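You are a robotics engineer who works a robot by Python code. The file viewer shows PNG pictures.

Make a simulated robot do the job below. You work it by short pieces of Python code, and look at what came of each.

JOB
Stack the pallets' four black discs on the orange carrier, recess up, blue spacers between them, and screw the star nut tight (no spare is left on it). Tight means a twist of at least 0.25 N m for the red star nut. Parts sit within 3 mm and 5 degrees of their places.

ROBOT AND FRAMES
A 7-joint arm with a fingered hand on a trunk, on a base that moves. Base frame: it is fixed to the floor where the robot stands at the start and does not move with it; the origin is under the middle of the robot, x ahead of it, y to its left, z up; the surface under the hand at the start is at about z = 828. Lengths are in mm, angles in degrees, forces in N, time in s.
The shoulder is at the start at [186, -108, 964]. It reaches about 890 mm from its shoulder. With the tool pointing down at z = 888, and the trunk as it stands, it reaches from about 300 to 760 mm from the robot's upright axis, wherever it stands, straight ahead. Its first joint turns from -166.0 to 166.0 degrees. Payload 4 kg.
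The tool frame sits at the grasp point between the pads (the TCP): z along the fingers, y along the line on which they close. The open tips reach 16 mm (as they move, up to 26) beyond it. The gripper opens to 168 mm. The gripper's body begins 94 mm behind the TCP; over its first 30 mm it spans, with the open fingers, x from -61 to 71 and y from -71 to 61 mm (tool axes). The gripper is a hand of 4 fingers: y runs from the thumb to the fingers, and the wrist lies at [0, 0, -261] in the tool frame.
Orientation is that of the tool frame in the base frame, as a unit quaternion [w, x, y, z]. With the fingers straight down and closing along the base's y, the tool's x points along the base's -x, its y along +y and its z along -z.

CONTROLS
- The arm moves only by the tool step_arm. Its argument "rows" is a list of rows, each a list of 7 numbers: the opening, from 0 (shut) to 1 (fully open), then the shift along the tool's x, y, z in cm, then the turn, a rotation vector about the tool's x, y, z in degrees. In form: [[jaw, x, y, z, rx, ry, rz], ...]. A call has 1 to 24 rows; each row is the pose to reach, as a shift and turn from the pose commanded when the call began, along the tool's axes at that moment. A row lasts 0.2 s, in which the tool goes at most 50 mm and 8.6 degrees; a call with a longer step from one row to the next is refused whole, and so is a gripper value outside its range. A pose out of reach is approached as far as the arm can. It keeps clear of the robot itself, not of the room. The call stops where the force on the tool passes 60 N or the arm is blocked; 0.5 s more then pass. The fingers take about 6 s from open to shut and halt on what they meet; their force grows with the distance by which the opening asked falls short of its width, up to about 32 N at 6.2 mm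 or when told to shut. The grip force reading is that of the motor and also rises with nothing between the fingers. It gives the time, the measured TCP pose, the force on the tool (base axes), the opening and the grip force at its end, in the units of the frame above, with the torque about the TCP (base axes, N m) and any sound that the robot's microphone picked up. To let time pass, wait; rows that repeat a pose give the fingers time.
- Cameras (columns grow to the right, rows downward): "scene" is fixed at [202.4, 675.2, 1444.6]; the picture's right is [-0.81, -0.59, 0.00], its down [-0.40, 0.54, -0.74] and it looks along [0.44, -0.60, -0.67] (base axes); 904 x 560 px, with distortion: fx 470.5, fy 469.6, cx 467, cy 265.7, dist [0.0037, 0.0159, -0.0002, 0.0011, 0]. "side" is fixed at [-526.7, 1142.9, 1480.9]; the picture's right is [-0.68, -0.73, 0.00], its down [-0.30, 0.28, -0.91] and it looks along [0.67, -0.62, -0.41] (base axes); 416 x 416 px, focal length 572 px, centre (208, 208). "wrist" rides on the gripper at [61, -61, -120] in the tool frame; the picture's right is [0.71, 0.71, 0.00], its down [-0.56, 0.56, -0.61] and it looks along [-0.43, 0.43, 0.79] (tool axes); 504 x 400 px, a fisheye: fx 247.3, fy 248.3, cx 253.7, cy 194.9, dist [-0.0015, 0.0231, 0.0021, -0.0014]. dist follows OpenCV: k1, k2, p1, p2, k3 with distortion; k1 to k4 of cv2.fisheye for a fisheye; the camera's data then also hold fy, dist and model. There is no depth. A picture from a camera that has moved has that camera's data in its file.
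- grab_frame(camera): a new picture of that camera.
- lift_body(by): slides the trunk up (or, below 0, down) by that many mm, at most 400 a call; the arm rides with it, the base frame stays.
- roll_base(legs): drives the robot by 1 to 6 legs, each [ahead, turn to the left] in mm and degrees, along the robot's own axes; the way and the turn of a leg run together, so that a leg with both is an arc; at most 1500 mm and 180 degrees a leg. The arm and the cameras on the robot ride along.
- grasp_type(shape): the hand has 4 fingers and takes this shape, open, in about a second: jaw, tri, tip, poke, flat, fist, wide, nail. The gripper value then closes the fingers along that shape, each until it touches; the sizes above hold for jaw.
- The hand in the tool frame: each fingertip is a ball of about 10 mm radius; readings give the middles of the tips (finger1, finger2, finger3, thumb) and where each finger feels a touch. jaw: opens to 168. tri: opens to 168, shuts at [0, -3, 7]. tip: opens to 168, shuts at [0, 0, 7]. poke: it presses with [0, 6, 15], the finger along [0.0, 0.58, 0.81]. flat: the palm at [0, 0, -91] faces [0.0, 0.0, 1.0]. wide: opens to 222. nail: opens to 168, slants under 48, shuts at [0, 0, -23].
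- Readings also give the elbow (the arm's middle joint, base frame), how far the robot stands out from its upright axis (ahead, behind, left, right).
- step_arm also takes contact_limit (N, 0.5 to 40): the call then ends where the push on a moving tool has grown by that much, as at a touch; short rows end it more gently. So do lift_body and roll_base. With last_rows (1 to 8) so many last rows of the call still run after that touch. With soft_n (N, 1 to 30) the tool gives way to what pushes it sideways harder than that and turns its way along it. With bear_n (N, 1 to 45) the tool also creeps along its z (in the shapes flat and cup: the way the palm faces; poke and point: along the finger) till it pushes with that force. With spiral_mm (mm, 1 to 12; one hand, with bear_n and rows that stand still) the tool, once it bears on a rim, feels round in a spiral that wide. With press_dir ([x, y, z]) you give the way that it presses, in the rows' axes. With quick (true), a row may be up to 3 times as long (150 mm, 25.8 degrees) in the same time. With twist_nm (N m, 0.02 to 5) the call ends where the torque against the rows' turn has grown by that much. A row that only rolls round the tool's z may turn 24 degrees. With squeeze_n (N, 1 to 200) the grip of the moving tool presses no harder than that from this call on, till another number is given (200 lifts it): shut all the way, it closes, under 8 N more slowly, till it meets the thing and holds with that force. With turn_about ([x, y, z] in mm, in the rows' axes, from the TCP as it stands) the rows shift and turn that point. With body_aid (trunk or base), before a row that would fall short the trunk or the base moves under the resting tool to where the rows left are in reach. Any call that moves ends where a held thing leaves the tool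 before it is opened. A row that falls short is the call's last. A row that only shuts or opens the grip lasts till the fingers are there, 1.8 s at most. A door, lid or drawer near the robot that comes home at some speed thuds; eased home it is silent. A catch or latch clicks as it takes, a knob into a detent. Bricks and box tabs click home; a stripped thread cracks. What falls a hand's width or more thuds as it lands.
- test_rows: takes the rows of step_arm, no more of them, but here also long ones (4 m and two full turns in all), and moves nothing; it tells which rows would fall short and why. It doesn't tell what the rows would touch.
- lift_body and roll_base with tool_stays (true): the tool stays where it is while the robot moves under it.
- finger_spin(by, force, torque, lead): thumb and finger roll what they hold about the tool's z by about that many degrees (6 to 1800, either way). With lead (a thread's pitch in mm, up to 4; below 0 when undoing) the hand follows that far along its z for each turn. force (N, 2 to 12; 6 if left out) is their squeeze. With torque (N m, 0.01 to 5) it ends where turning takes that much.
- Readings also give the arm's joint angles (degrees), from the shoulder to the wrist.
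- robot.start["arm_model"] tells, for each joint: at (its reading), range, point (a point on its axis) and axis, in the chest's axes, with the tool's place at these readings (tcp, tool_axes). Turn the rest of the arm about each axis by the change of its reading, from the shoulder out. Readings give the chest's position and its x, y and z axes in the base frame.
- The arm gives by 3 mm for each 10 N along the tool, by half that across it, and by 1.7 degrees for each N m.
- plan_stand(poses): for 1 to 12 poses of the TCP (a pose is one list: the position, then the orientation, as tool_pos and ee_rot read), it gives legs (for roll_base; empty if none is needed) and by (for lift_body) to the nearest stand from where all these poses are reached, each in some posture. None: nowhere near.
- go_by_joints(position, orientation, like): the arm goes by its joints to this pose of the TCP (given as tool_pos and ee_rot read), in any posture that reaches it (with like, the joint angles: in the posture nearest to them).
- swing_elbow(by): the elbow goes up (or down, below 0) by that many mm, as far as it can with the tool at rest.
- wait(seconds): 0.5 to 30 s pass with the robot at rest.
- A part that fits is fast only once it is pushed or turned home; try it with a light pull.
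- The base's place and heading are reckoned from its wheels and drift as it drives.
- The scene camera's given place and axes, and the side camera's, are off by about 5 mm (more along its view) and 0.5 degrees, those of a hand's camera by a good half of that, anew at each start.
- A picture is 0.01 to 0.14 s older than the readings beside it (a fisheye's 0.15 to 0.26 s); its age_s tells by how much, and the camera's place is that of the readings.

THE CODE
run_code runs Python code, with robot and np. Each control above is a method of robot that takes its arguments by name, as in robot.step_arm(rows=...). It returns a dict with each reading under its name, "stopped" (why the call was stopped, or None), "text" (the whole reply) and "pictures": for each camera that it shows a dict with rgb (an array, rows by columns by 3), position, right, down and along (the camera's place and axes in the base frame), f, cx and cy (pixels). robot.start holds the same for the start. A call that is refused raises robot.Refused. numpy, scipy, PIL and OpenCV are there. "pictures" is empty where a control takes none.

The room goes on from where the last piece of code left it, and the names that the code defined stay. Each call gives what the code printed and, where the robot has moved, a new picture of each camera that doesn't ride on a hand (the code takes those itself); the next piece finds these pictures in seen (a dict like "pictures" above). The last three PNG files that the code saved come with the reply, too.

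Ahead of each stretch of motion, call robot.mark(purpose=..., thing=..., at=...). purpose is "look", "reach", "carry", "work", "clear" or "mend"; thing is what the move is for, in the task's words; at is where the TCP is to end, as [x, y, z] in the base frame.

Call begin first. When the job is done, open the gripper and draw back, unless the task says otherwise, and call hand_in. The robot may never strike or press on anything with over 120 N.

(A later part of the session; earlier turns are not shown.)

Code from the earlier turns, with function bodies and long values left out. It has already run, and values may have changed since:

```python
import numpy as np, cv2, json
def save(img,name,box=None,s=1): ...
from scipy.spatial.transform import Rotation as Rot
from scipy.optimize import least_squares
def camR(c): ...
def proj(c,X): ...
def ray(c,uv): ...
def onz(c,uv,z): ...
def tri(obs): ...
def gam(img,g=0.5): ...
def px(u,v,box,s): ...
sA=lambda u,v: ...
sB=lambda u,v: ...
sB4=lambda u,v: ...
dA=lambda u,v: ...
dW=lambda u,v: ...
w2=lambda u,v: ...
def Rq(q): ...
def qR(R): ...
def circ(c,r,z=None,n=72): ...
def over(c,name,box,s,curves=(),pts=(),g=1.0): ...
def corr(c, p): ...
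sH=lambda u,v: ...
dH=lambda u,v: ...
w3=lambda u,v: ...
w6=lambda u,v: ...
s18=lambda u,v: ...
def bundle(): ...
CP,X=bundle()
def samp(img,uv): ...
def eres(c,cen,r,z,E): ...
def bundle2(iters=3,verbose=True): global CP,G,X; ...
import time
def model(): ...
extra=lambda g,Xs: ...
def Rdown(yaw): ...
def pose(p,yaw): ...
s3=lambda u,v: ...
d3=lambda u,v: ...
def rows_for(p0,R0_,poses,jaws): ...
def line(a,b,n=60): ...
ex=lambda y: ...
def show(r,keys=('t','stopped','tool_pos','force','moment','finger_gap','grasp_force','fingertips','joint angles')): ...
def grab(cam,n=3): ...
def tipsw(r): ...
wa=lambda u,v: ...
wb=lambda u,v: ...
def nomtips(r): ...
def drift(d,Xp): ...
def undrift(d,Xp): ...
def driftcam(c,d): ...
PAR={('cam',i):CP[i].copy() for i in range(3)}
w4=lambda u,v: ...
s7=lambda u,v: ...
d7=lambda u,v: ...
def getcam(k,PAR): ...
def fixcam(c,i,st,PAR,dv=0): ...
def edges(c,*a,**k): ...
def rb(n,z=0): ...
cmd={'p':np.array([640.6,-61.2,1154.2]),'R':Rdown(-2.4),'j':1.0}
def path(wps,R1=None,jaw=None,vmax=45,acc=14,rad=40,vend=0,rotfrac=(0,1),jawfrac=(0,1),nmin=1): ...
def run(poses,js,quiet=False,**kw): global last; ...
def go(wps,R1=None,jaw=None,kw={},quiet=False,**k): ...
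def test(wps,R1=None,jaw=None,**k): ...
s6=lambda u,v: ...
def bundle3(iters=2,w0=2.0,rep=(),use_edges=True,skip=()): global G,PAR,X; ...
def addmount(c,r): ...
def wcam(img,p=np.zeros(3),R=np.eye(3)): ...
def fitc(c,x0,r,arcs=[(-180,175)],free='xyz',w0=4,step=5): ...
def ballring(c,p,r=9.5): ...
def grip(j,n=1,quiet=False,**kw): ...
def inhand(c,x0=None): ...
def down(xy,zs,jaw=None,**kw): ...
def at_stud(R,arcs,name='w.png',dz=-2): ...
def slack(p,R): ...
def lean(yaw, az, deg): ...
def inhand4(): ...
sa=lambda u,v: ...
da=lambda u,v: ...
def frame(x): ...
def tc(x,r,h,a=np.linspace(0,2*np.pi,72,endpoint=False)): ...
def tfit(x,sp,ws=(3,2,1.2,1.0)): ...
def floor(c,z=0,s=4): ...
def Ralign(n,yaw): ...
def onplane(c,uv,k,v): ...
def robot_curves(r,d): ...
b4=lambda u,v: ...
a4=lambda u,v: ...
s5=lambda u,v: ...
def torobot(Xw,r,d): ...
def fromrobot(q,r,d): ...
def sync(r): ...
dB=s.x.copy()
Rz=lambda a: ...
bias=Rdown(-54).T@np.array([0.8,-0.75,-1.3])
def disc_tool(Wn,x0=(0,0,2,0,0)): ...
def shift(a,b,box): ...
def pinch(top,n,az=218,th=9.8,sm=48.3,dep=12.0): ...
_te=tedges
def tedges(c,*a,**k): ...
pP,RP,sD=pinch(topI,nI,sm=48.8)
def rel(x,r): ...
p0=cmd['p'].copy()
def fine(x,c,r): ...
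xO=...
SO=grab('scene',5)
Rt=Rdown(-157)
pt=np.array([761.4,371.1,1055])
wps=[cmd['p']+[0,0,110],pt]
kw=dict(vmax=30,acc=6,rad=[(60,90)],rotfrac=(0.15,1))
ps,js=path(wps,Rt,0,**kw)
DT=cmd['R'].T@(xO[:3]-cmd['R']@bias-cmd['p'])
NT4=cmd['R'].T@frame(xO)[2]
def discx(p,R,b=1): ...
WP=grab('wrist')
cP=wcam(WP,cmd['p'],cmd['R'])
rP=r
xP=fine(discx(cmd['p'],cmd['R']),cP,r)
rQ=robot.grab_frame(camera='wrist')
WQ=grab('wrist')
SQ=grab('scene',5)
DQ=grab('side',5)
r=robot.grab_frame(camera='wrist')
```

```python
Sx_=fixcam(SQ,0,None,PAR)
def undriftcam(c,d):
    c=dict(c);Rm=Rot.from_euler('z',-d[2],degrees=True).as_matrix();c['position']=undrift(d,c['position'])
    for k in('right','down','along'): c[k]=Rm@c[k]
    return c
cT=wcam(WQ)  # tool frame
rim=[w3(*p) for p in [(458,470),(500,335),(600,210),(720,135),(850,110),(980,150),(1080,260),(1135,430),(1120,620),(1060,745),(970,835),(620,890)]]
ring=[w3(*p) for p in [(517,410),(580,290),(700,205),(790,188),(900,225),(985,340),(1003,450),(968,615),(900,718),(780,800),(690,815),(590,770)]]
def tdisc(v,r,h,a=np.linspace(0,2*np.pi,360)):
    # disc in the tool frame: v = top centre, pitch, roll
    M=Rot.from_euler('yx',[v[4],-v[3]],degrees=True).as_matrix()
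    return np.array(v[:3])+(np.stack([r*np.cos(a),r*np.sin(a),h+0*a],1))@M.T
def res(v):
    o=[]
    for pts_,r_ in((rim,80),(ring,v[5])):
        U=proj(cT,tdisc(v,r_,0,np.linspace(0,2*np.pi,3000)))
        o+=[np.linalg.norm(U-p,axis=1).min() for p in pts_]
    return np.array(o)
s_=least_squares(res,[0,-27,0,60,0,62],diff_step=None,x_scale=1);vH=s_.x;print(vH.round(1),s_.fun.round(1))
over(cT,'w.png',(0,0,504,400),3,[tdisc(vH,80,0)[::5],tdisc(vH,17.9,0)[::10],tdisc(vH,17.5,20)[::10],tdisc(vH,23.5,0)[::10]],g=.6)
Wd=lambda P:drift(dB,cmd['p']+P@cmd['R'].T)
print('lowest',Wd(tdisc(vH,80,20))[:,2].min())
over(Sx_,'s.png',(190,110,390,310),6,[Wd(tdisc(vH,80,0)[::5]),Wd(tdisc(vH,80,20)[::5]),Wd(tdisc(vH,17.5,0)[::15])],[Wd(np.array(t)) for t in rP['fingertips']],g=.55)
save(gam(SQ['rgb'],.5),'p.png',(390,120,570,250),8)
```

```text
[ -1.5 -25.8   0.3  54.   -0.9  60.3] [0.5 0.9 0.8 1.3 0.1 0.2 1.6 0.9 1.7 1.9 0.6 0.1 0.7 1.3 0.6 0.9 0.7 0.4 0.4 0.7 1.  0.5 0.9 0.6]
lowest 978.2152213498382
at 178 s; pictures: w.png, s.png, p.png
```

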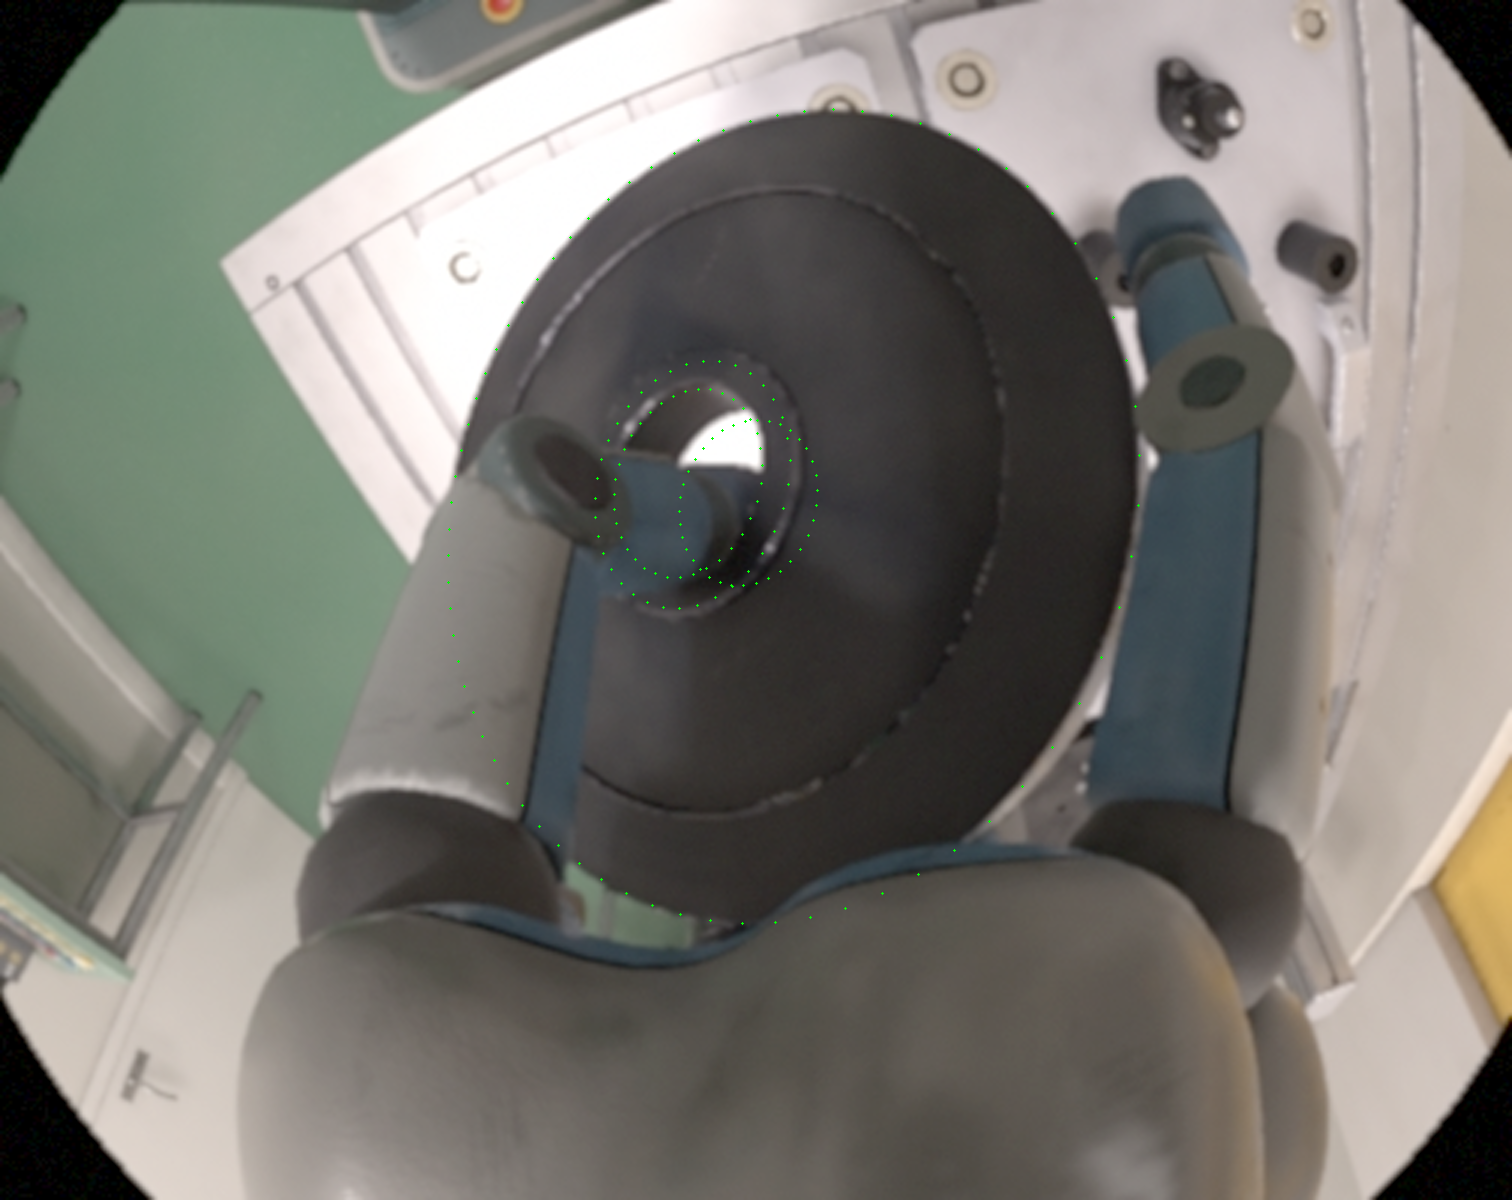

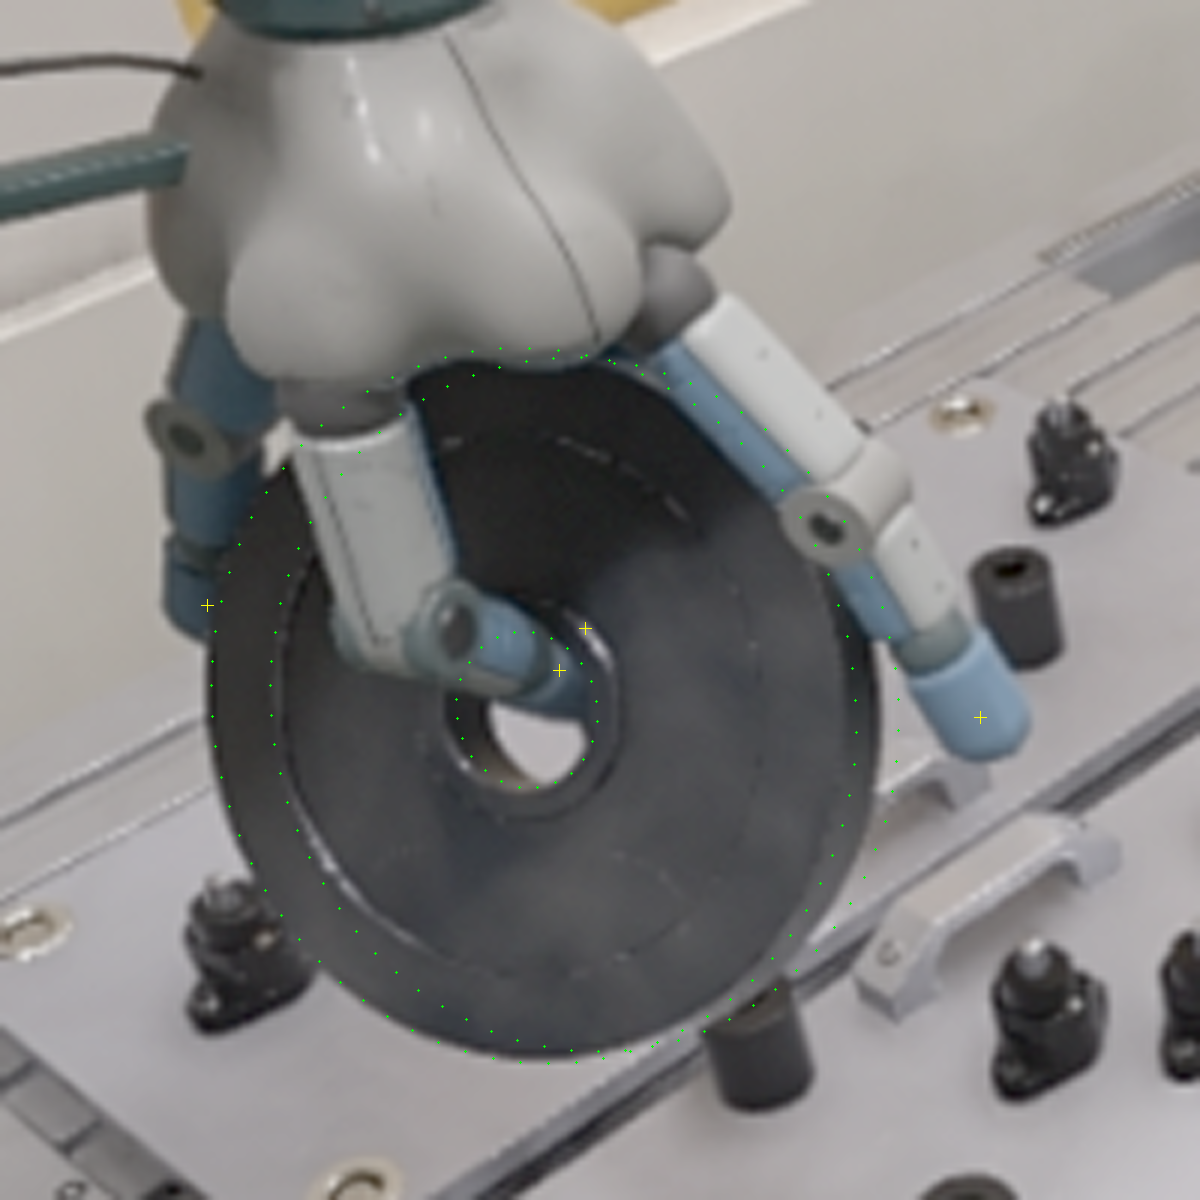

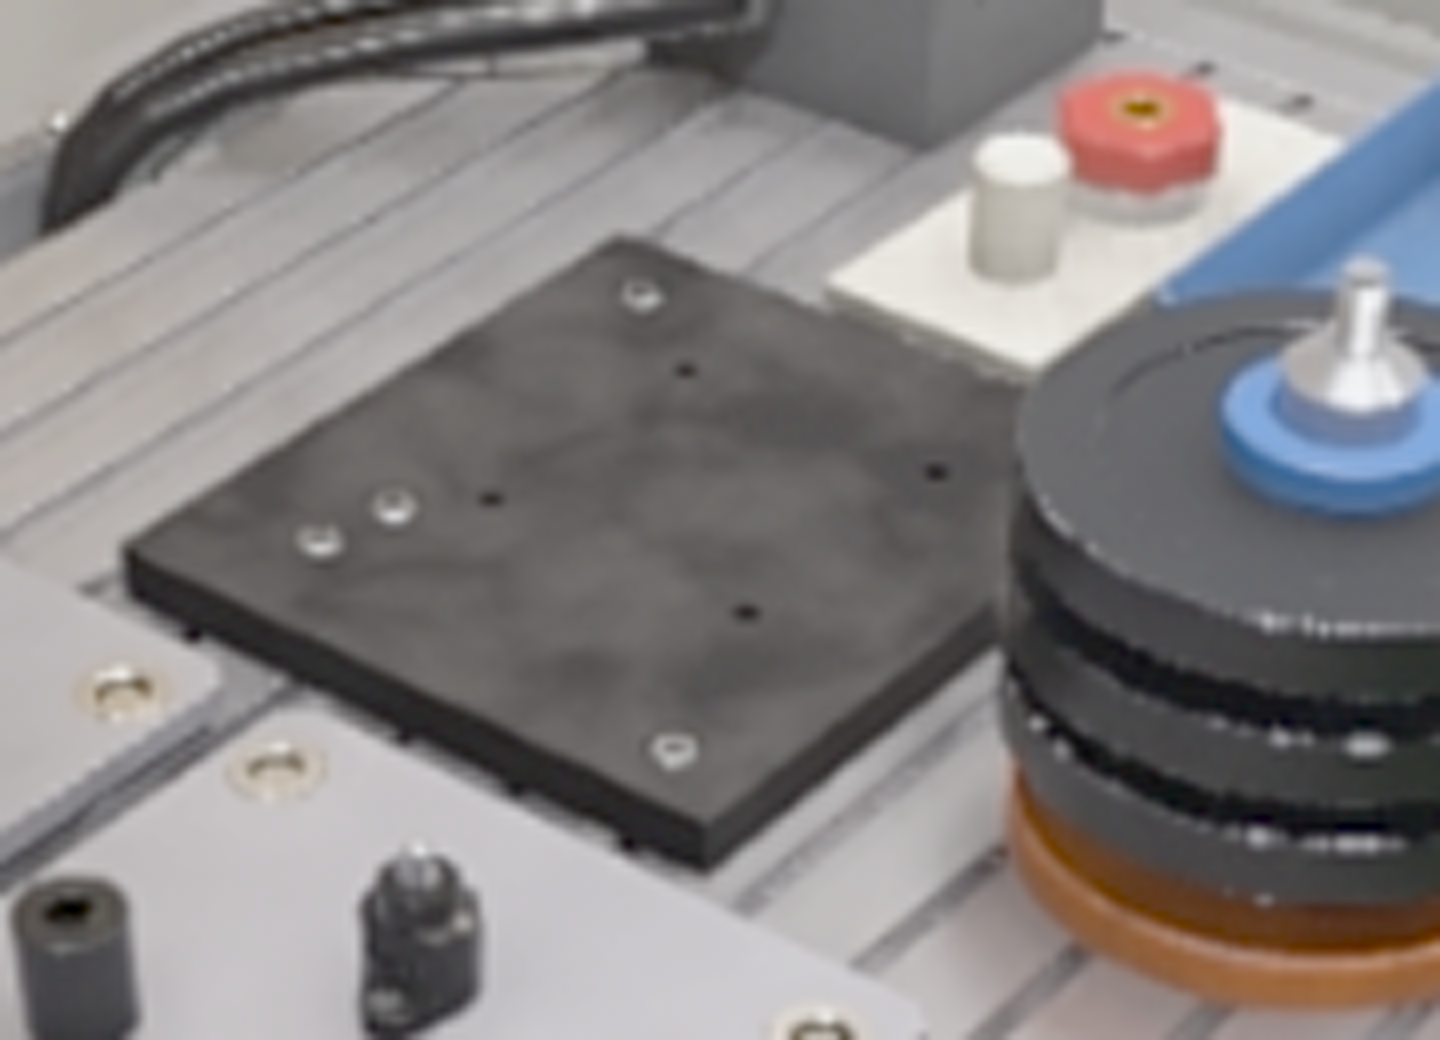

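```python
SQ=grab('scene',12);DQ=grab('side',12);WQ=grab('wrist',8)
def enh(img,lo,hi): return (np.clip((img.astype(float)-lo)/(hi-lo),0,1)**.8*255).astype(np.uint8)
save(enh(SQ['rgb'],0,70),'s.png',(215,160,345,295),9)
save(enh(SO['rgb'],0,70),'o.png',(155,205,255,290),13)
save(enh(WQ['rgb'],10,90),'w.png',(180,100,290,220),10)
```

```text
at 178 s; pictures: s.png, o.png, w.png
```

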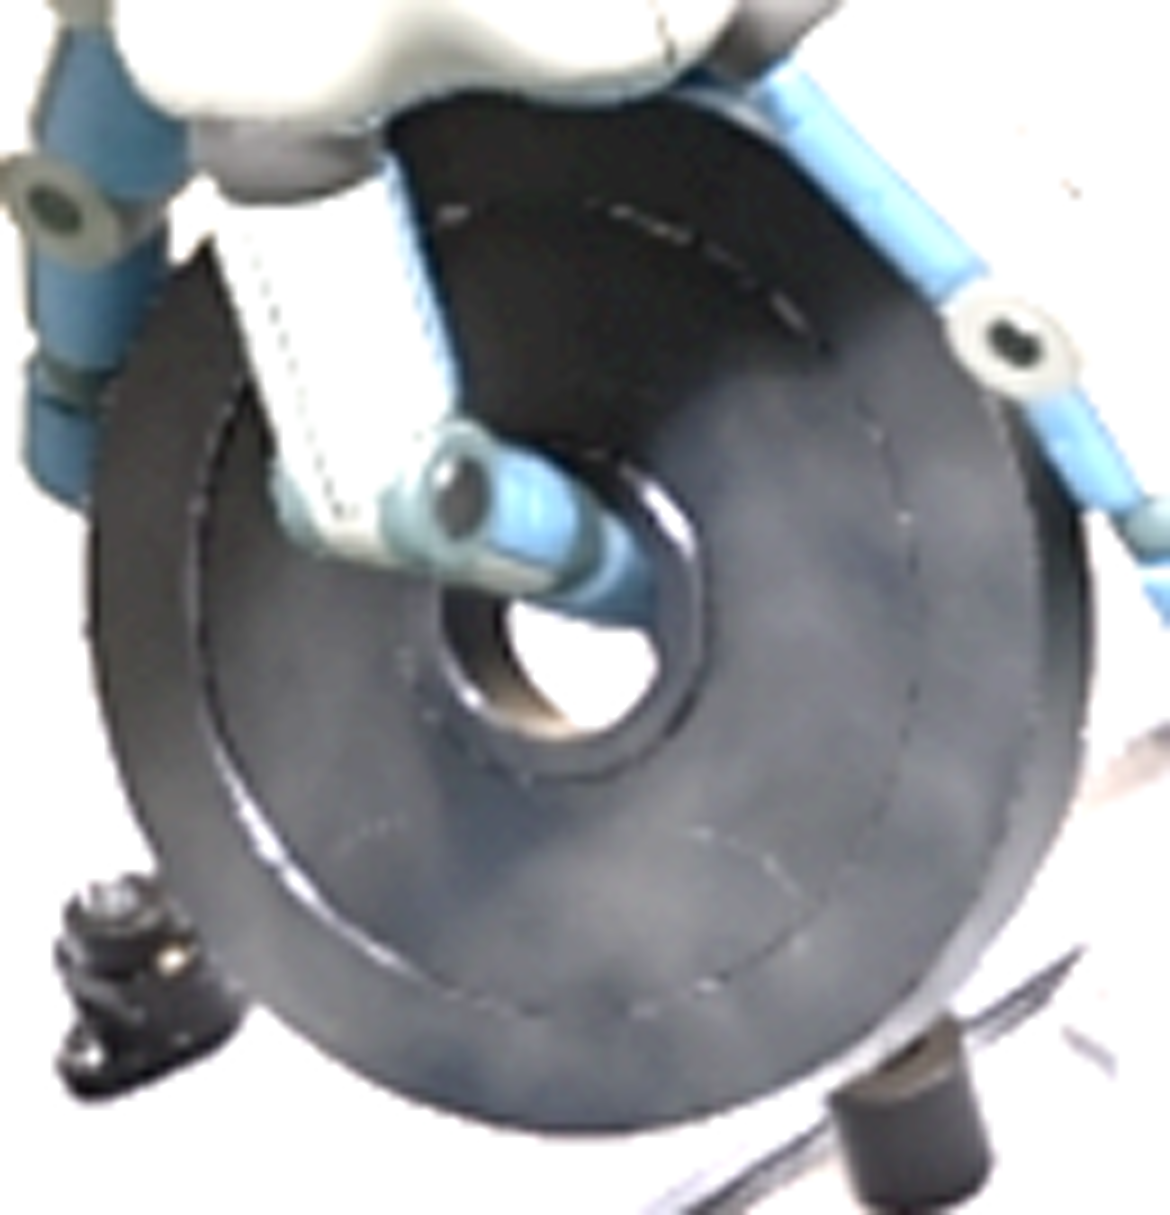

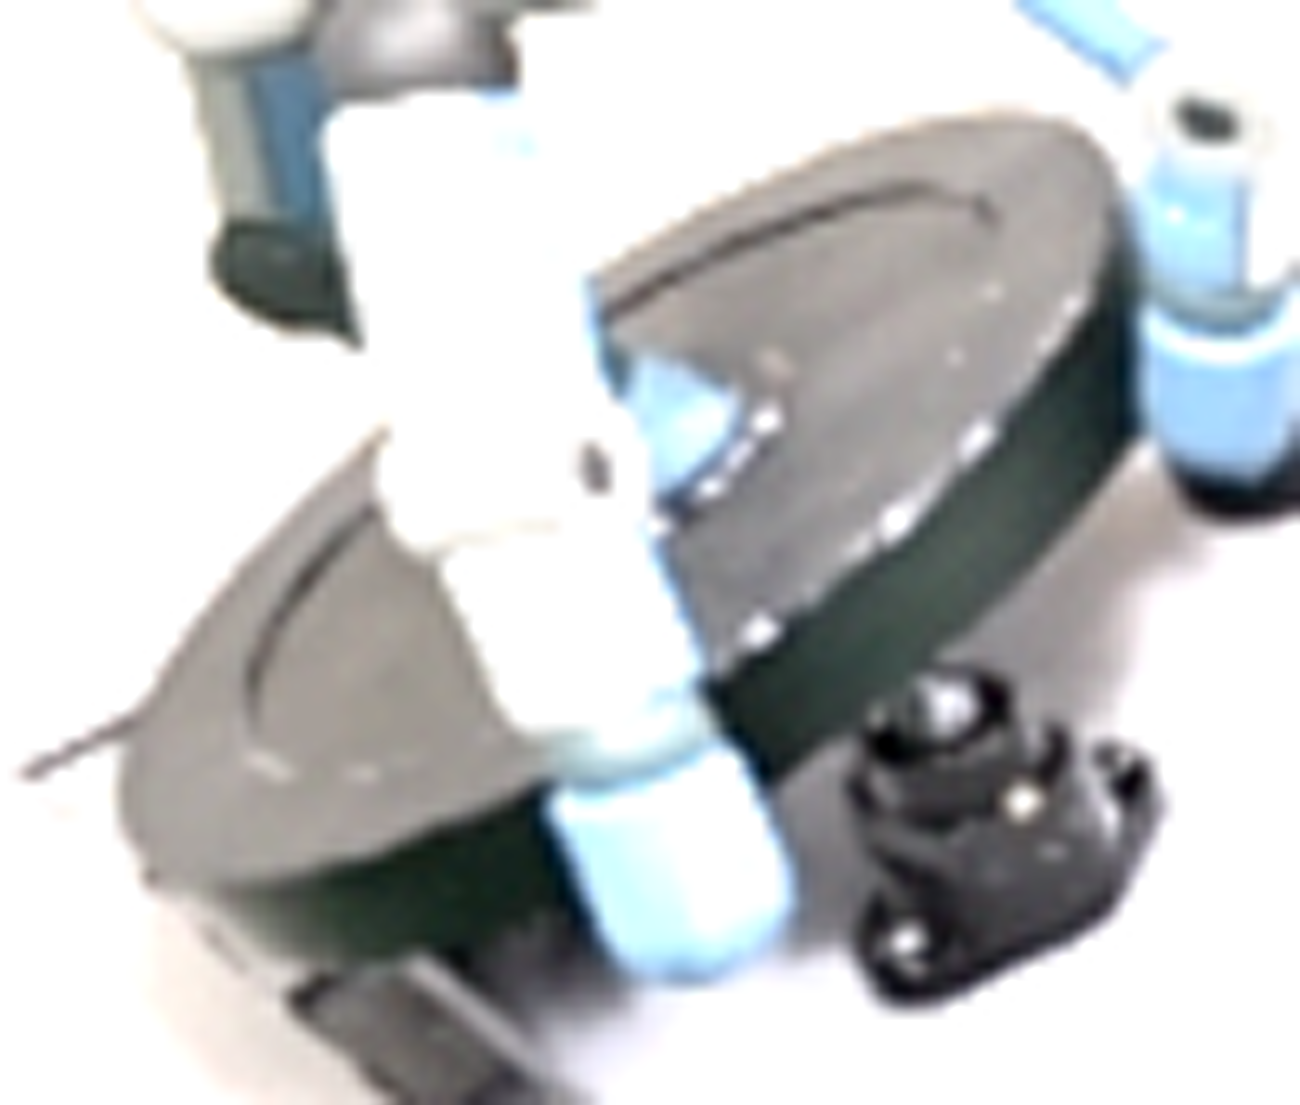

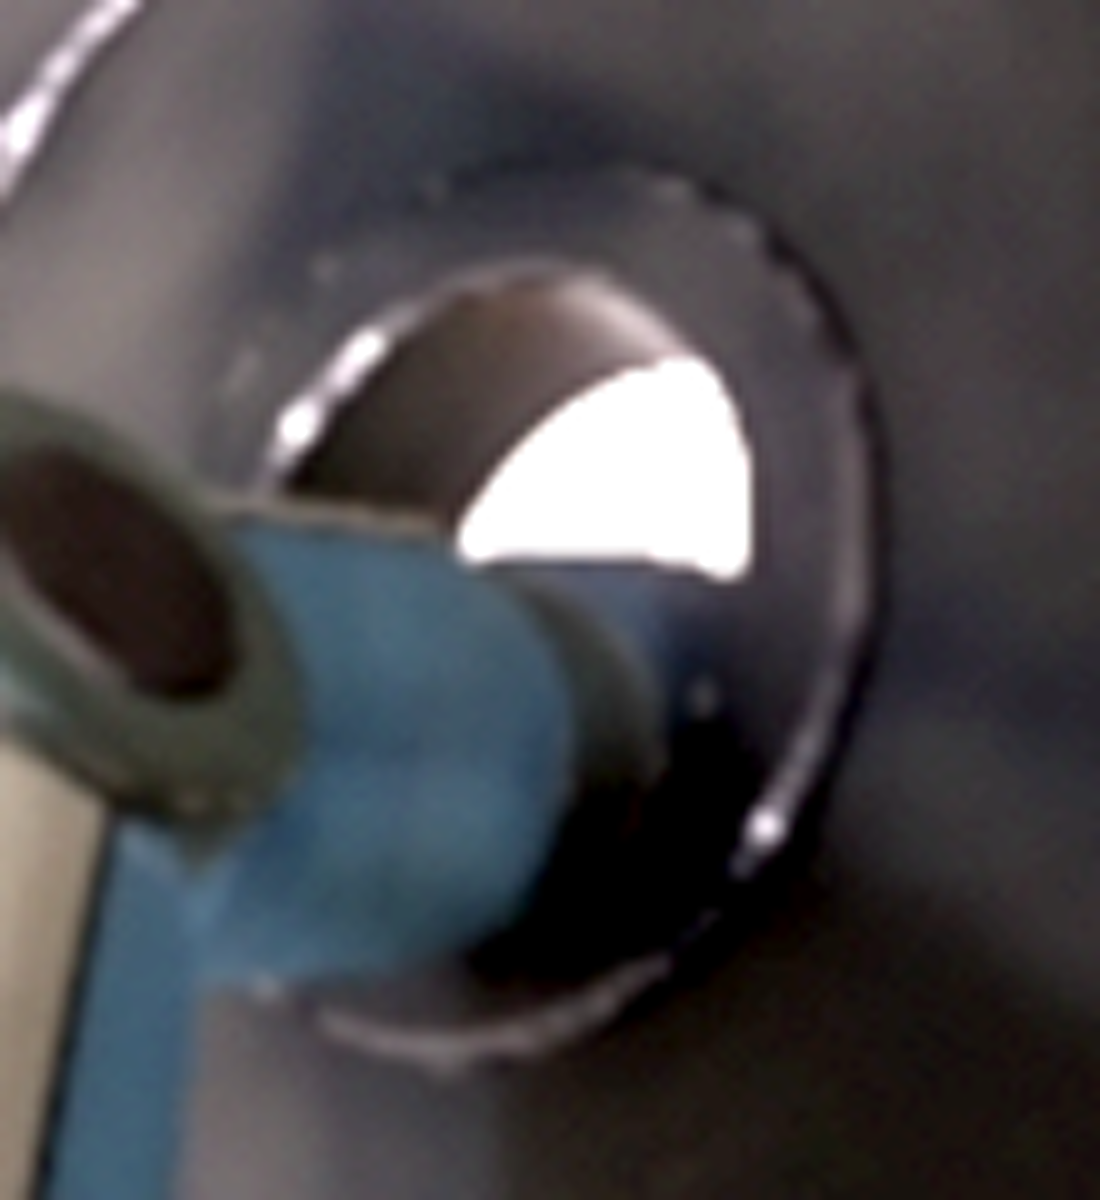

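```python
cSO=undriftcam(fixcam(SO,0,None,PAR),dB)
# offsets of the found edges from the model, in mm along the disc axis
for h,arcs in((0,[(-70,-30),(0,60)]),(20,[(5,15),(35,60)]),(0,[(120,170),(-150,-110)])):
    A,q,nn=_te(cSO,xO,80,h,arcs,2.0)
    p=proj(cSO,tc(xO,80,h,A));p2=proj(cSO,tc(xO,80,h+1,A))
    print(h,np.round(h+((q-p)*nn).sum(1)/((p2-p)*nn).sum(1),1))
pO=p0+[0,0,8]
over(cSO,'o.png',(155,195,275,290),12,[tc(xO,80,0),tc(xO,80,20)],[pO+RP@np.array(t) for t in [[97.9,-0.3,5.5],[-0.7,37.8,5.1],[-98.4,0.2,5.1],[-0.1,-36.1,5.8]]],g=.6)
Sx_=fixcam(SQ,0,None,PAR)
PL=[onz(Sx_,px(u,v,(390,120),8),847.85) for u,v in[(124,548),(622,232),(708,822),(1010,378)]];print(np.round(PL,1))
print([np.round(onz(Sx_,px(u,v,(390,120),8),847),1) for u,v in[(320,540),(394,505),(641,294),(674,750)]])
print(np.round(onz(Sx_,px(706,872,(390,120),8),829),1))
# knuckles: hinge cap centres in the wrist picture (tool frame)
def onx(c,uv,x,k=0):
    d=ray(c,uv);return c['position']+d*(x-c['position'][k])/d[k]
cS=undriftcam(Sx_,dB);cST=dict(cS);cST['position']=cmd['R'].T@(cS['position']-cmd['p'])
for k in('right','down','along'): cST[k]=cmd['R'].T@cS[k]
print('finger1 cap',tri([(cT,w3(1212,381)),(cST,px(57,208,(215,160),9))]))
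for nm_,uv in(('now',(572,470)),('pinch',(455,402)),('open75',(417,385))): print(nm_,[np.round(onx(cT,w3(*uv),x_),1) for x_ in(13,15)])
print('thumb cap in scene',[np.round(onx(cST,px(462,483,(215,160),9),x_),1) for x_ in(-13,-15)])
```

```text
0 [3.9 2.6 0.2 0.6 0.8 0.6 1.7 1.3 0.7 1.8 2.5 2.1 2.5 2.6 3.2 3.4 3.2 3.2 2.5 2.9 2.8 3.2 3.5 2.8 2.9 2. ]
20 [23.4 19.8 19.8 20.2 20.2 17.  21.8]
0 [0.9 0.9 1.3 1.1 1.  1.4 1.4 1.6 1.6 1.8 1.8 1.8 2.3 2.6 2.6 2.7 2.7 3.1 3.1 3.1 2.4 0. ]
[[ 860.5   10.   847.8]
 [ 853.7 -223.7  847.8]
 [ 650.3   18.1  847.8]
 [ 704.3 -219.3  847.8]]
[array([818.5, -27.3, 847. ]), array([812.8, -54.3, 847. ]), array([ 826.3, -196.1,  847. ]), array([676.6,  -3.6, 847. ])]
[652.2  15.8 829. ]
finger1 cap (array([ 74.6382337 , -10.20763937, -49.58680523]), [array([0.3, 1.1]), array([-0.2,  0.2])])
now [array([ 13. , -50.6, -45.1]), array([ 15. , -51.3, -48.5])]
pinch [array([ 13. , -66.1, -49. ]), array([ 15. , -66. , -52.1])]
open75 [array([ 13. , -70.5, -50.9]), array([ 15. , -70.2, -54. ])]
thumb cap in scene [array([-13. , -50.3, -43.1]), array([-15. , -52.6, -45.1])]
at 178 s; pictures: o.png
```

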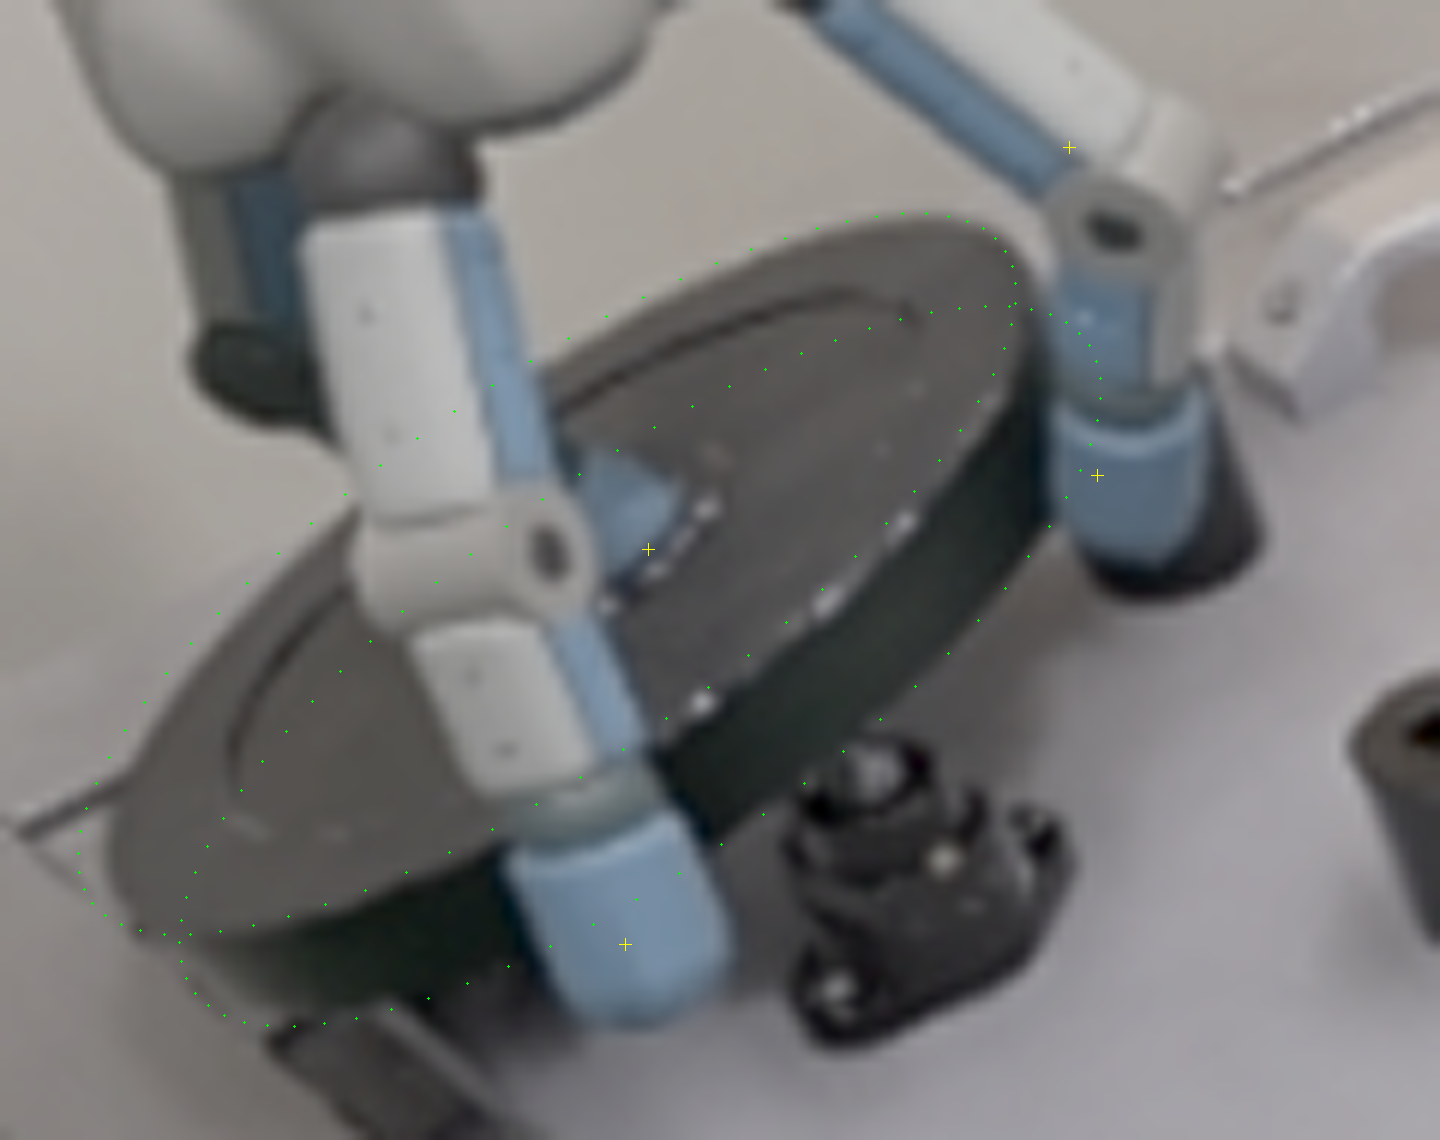

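```python
robot.mark(purpose="carry",thing="black disc 4",at=[650.,600.,1055.])
r=robot.roll_base(legs=[[-200,0],[-395,92],[-150,0]]);print(r['text']);sync(r);rR=r
time.sleep(0.4)
WR=grab('wrist');cR=wcam(WR,cmd['p'],cmd['R'])
over(cR,'w.png',(0,0,504,400),3,[],[undrift(dB,X[k]) for k in X if k[0] in 'b'],g=.8)
```

```text
t: 185.0
tool_pos: [650.5, 564.4, 1054.8]
ee_rot: [0.001, 0.573, 0.819, 0.0]
force: [-0.2, -0.1, -9.3]
moment: [0.07, -0.19, 0.03]
finger_gap: 15.7
grasp_force: 32.1
shape: tip
fingertips: [[97.9, -0.3, 5.5], [0.0, 3.8, -0.8], [-98.4, 0.2, 5.1], [0.2, -9.0, 1.9]]
touch: [-, -, -, [-0.2, -17.1, -15.7]]
joint angles: [63.5, 24.4, -1.4, 101.7, 0.6, 79.6, -25.7]
elbow: [363.3, 591.1, 1328.3]
trunk travel left (down, up): [-553.0, 37.0]
robot x, y, heading: [169.3, 483.2, 82.8]
stands out: [255.0, 255.0, 267.0, 528.0]
chest position: [170.6, 480.2, 1069.9]
chest axes: [[0.1248, 0.9922, -0.0001], [-0.9922, 0.1248, 0.0006], [0.0006, 0.0, 1.0]]
cut short: leg 2
at 185 s; pictures: scene, side, w.png
```

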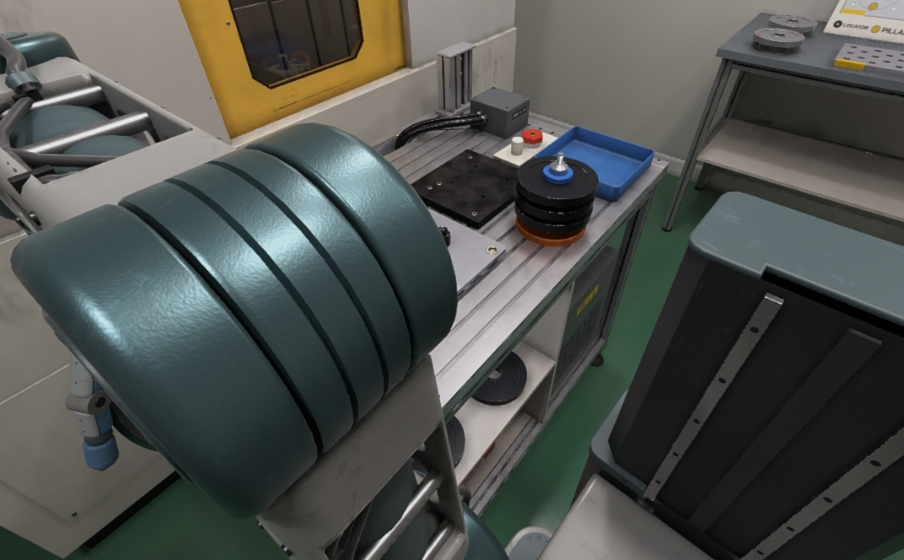

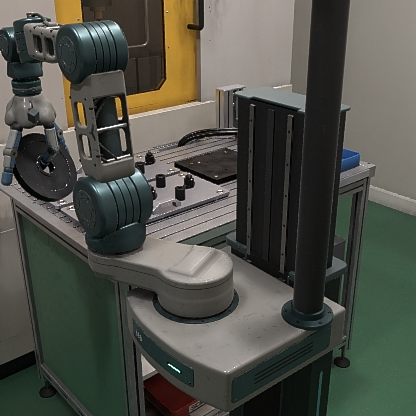

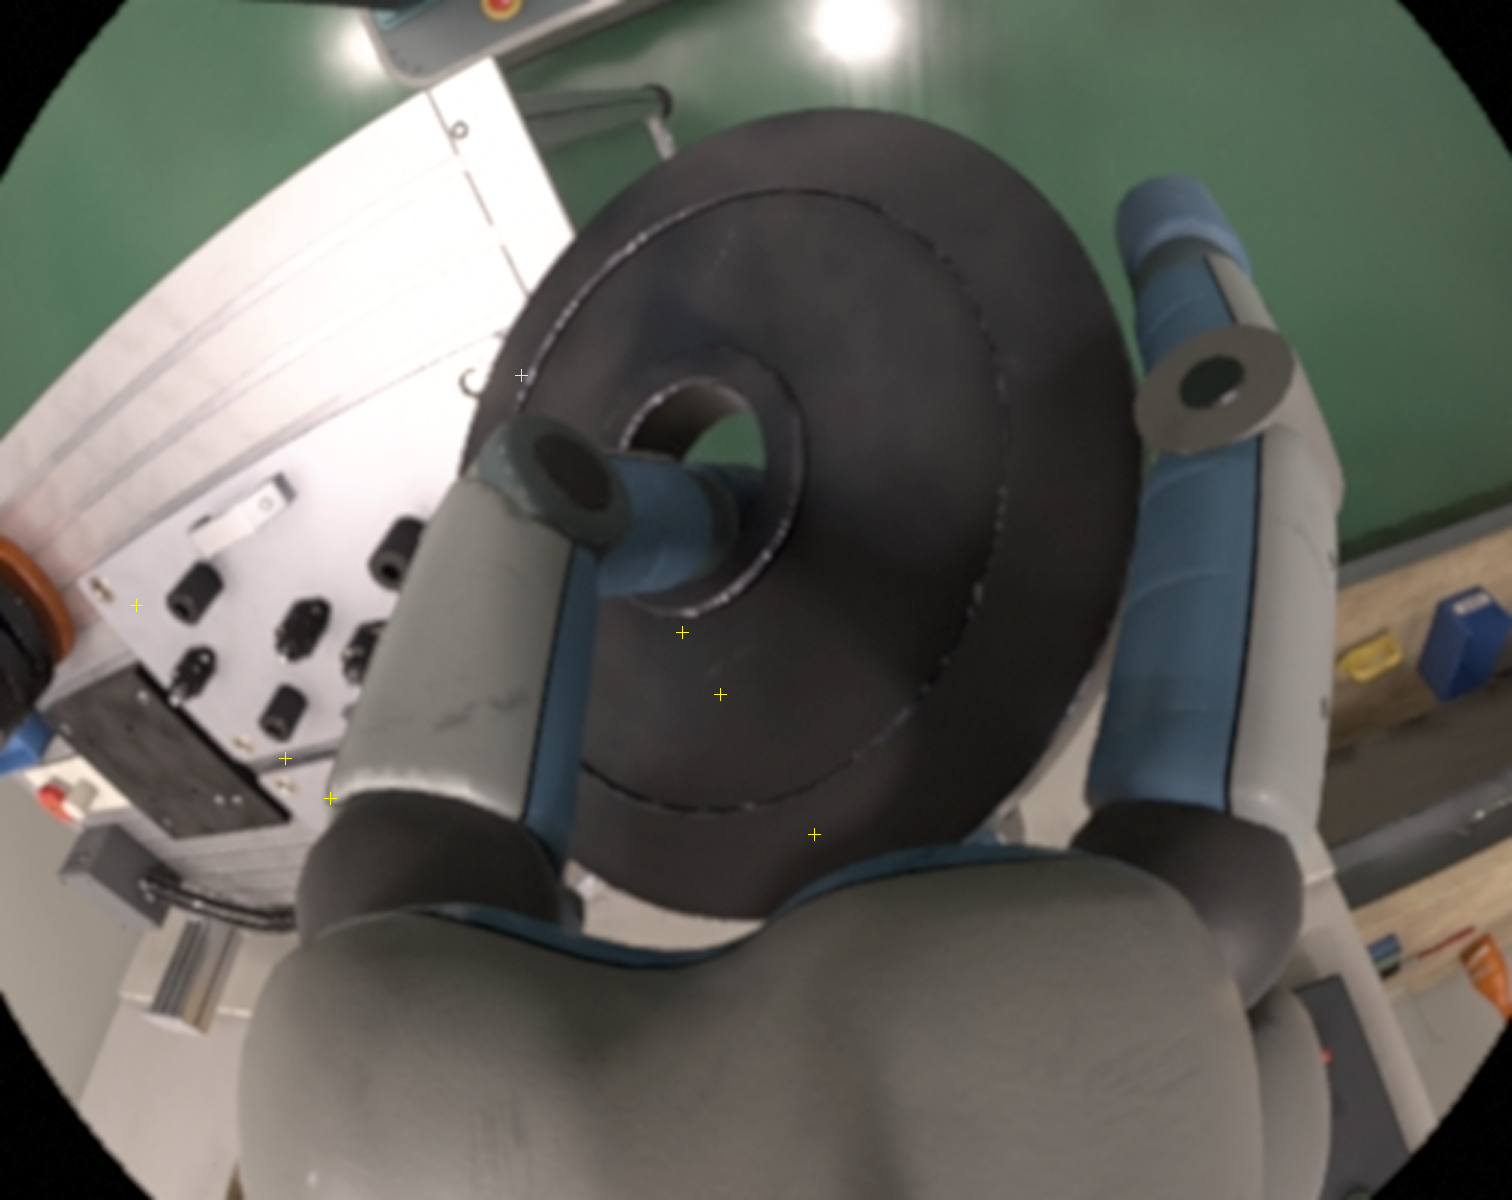

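```python
def getdrift(c,obs,d0):
    f=lambda d:np.concatenate([proj(c,undrift(d,X[k]))[0]-w3(*uv) for k,uv in obs.items()])
    s=least_squares(f,d0);print(s.x.round(2),s.fun.round(1));return s.x
dR=getdrift(cR,dict(b3=(476,382),b1=(100,589),b7=(243,744),b2=(285,786),sc1=(143,697),sc3=(238,799)),dB)
def base(r,d):
    b=r['robot x, y, heading'];return np.r_[drift(d,[b[0],b[1],0])[:2],b[2]+d[2]]
bR=base(rR,dR);print(bR,drift(dR,cmd['p']))
def sim(b,legs):
    b=np.array(b,float)
    for L,T in legs:
        for i in range(50):
            b[2]+=T/100;b[:2]+=L/50*np.array([np.cos(np.radians(b[2])),np.sin(np.radians(b[2]))]);b[2]+=T/100
    return b
e=sim(bR,[[-690,0]]);print(e)
```

```text
[-13.31  40.8    2.94] [-0.1  0.1  0.3 -0.4  0.2  0.   0.4 -0.4 -0.3  0.  -0.3  0.5]
[131.80489713 501.29789248  85.73666737] [ 608.21292859  607.04413382 1054.8       ]
[  80.50992003 -186.79281762   85.73666737]
at 185 s; pictures: none, as the robot has not moved
```

```python
ch=np.array(rR['chest position']);A_=np.array(rR['chest axes']);hd=rR['robot x, y, heading'][2]
pt=ch+np.array([135,-635,0])@A_;pt[2]=1000
Rt=Rdown(hd-90);print(pt,Rt[:,1])
robot.mark(purpose="carry",thing="black disc 4",at=[float(v) for v in pt])
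r=go([pt],Rt,0,vmax=30,acc=6,quiet=True);print(r['finger_gap'],r['touch'],r['joint angles'],r['chest position'])
assert r['force'][2]<-6 and not r['stopped']
legs=[[-150,3.2],[-550,0]];print(sim(bR,legs))
robot.mark(purpose="carry",thing="black disc 4",at=[float(v) for v in undrift(dR,[750,-77,1000])])
r=robot.roll_base(legs=legs);print(r['text']);sync(r);rS=r
time.sleep(0.4)
WS=grab('wrist');cS=wcam(WS,cmd['p'],cmd['R'])
over(cS,'w.png',(0,0,504,400),3,[],[undrift(dR,X[k]) for k in X if k[0] in 'bshnpk'],g=.7)
```

```text
[ 817.495  534.899 1000.   ] [0.12533323 0.9921147  0.        ]
   cmd [ 817.5  534.9 1000. ] err [-0.4  1.5 -0.9] [-0.1   0.24  0.09] F [-0.1, 0.5, -9.2]
15.6 [None, None, None, [-0.7, -17.4, -15.8]] [78.5, 6.2, 37.0, 59.5, 0.7, 83.7, -85.5] [170.8, 480.1, 1069.9]
[ 114.62905034 -198.42590036   88.93666737]
t: 192.6
tool_pos: [762.7, -123.0, 998.0]
ee_rot: [-0.003, 0.023, 1.0, -0.001]
force: [0.5, 0.1, -9.0]
moment: [0.16, -0.03, 0.02]
finger_gap: 15.6
grasp_force: 31.9
shape: tip
fingertips: [[97.9, -0.3, 5.5], [0.0, 3.8, -0.8], [-98.4, 0.2, 5.1], [0.2, -9.0, 1.9]]
touch: [-, -, -, [0.2, -17.5, -16.0]]
joint angles: [78.4, 6.3, 36.9, 59.8, 0.6, 83.5, -85.4]
elbow: [475.0, -134.6, 1255.9]
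trunk travel left (down, up): [-553.0, 37.0]
robot x, y, heading: [121.7, -229.1, 87.3]
stands out: [255.0, 264.0, 267.0, 745.0]
chest position: [121.8, -228.7, 1069.2]
chest axes: [[0.0464, 0.9989, 0.0], [-0.9989, 0.0464, 0.0008], [0.0008, -0.0001, 1.0]]
at 193 s; pictures: scene, side, w.png
```

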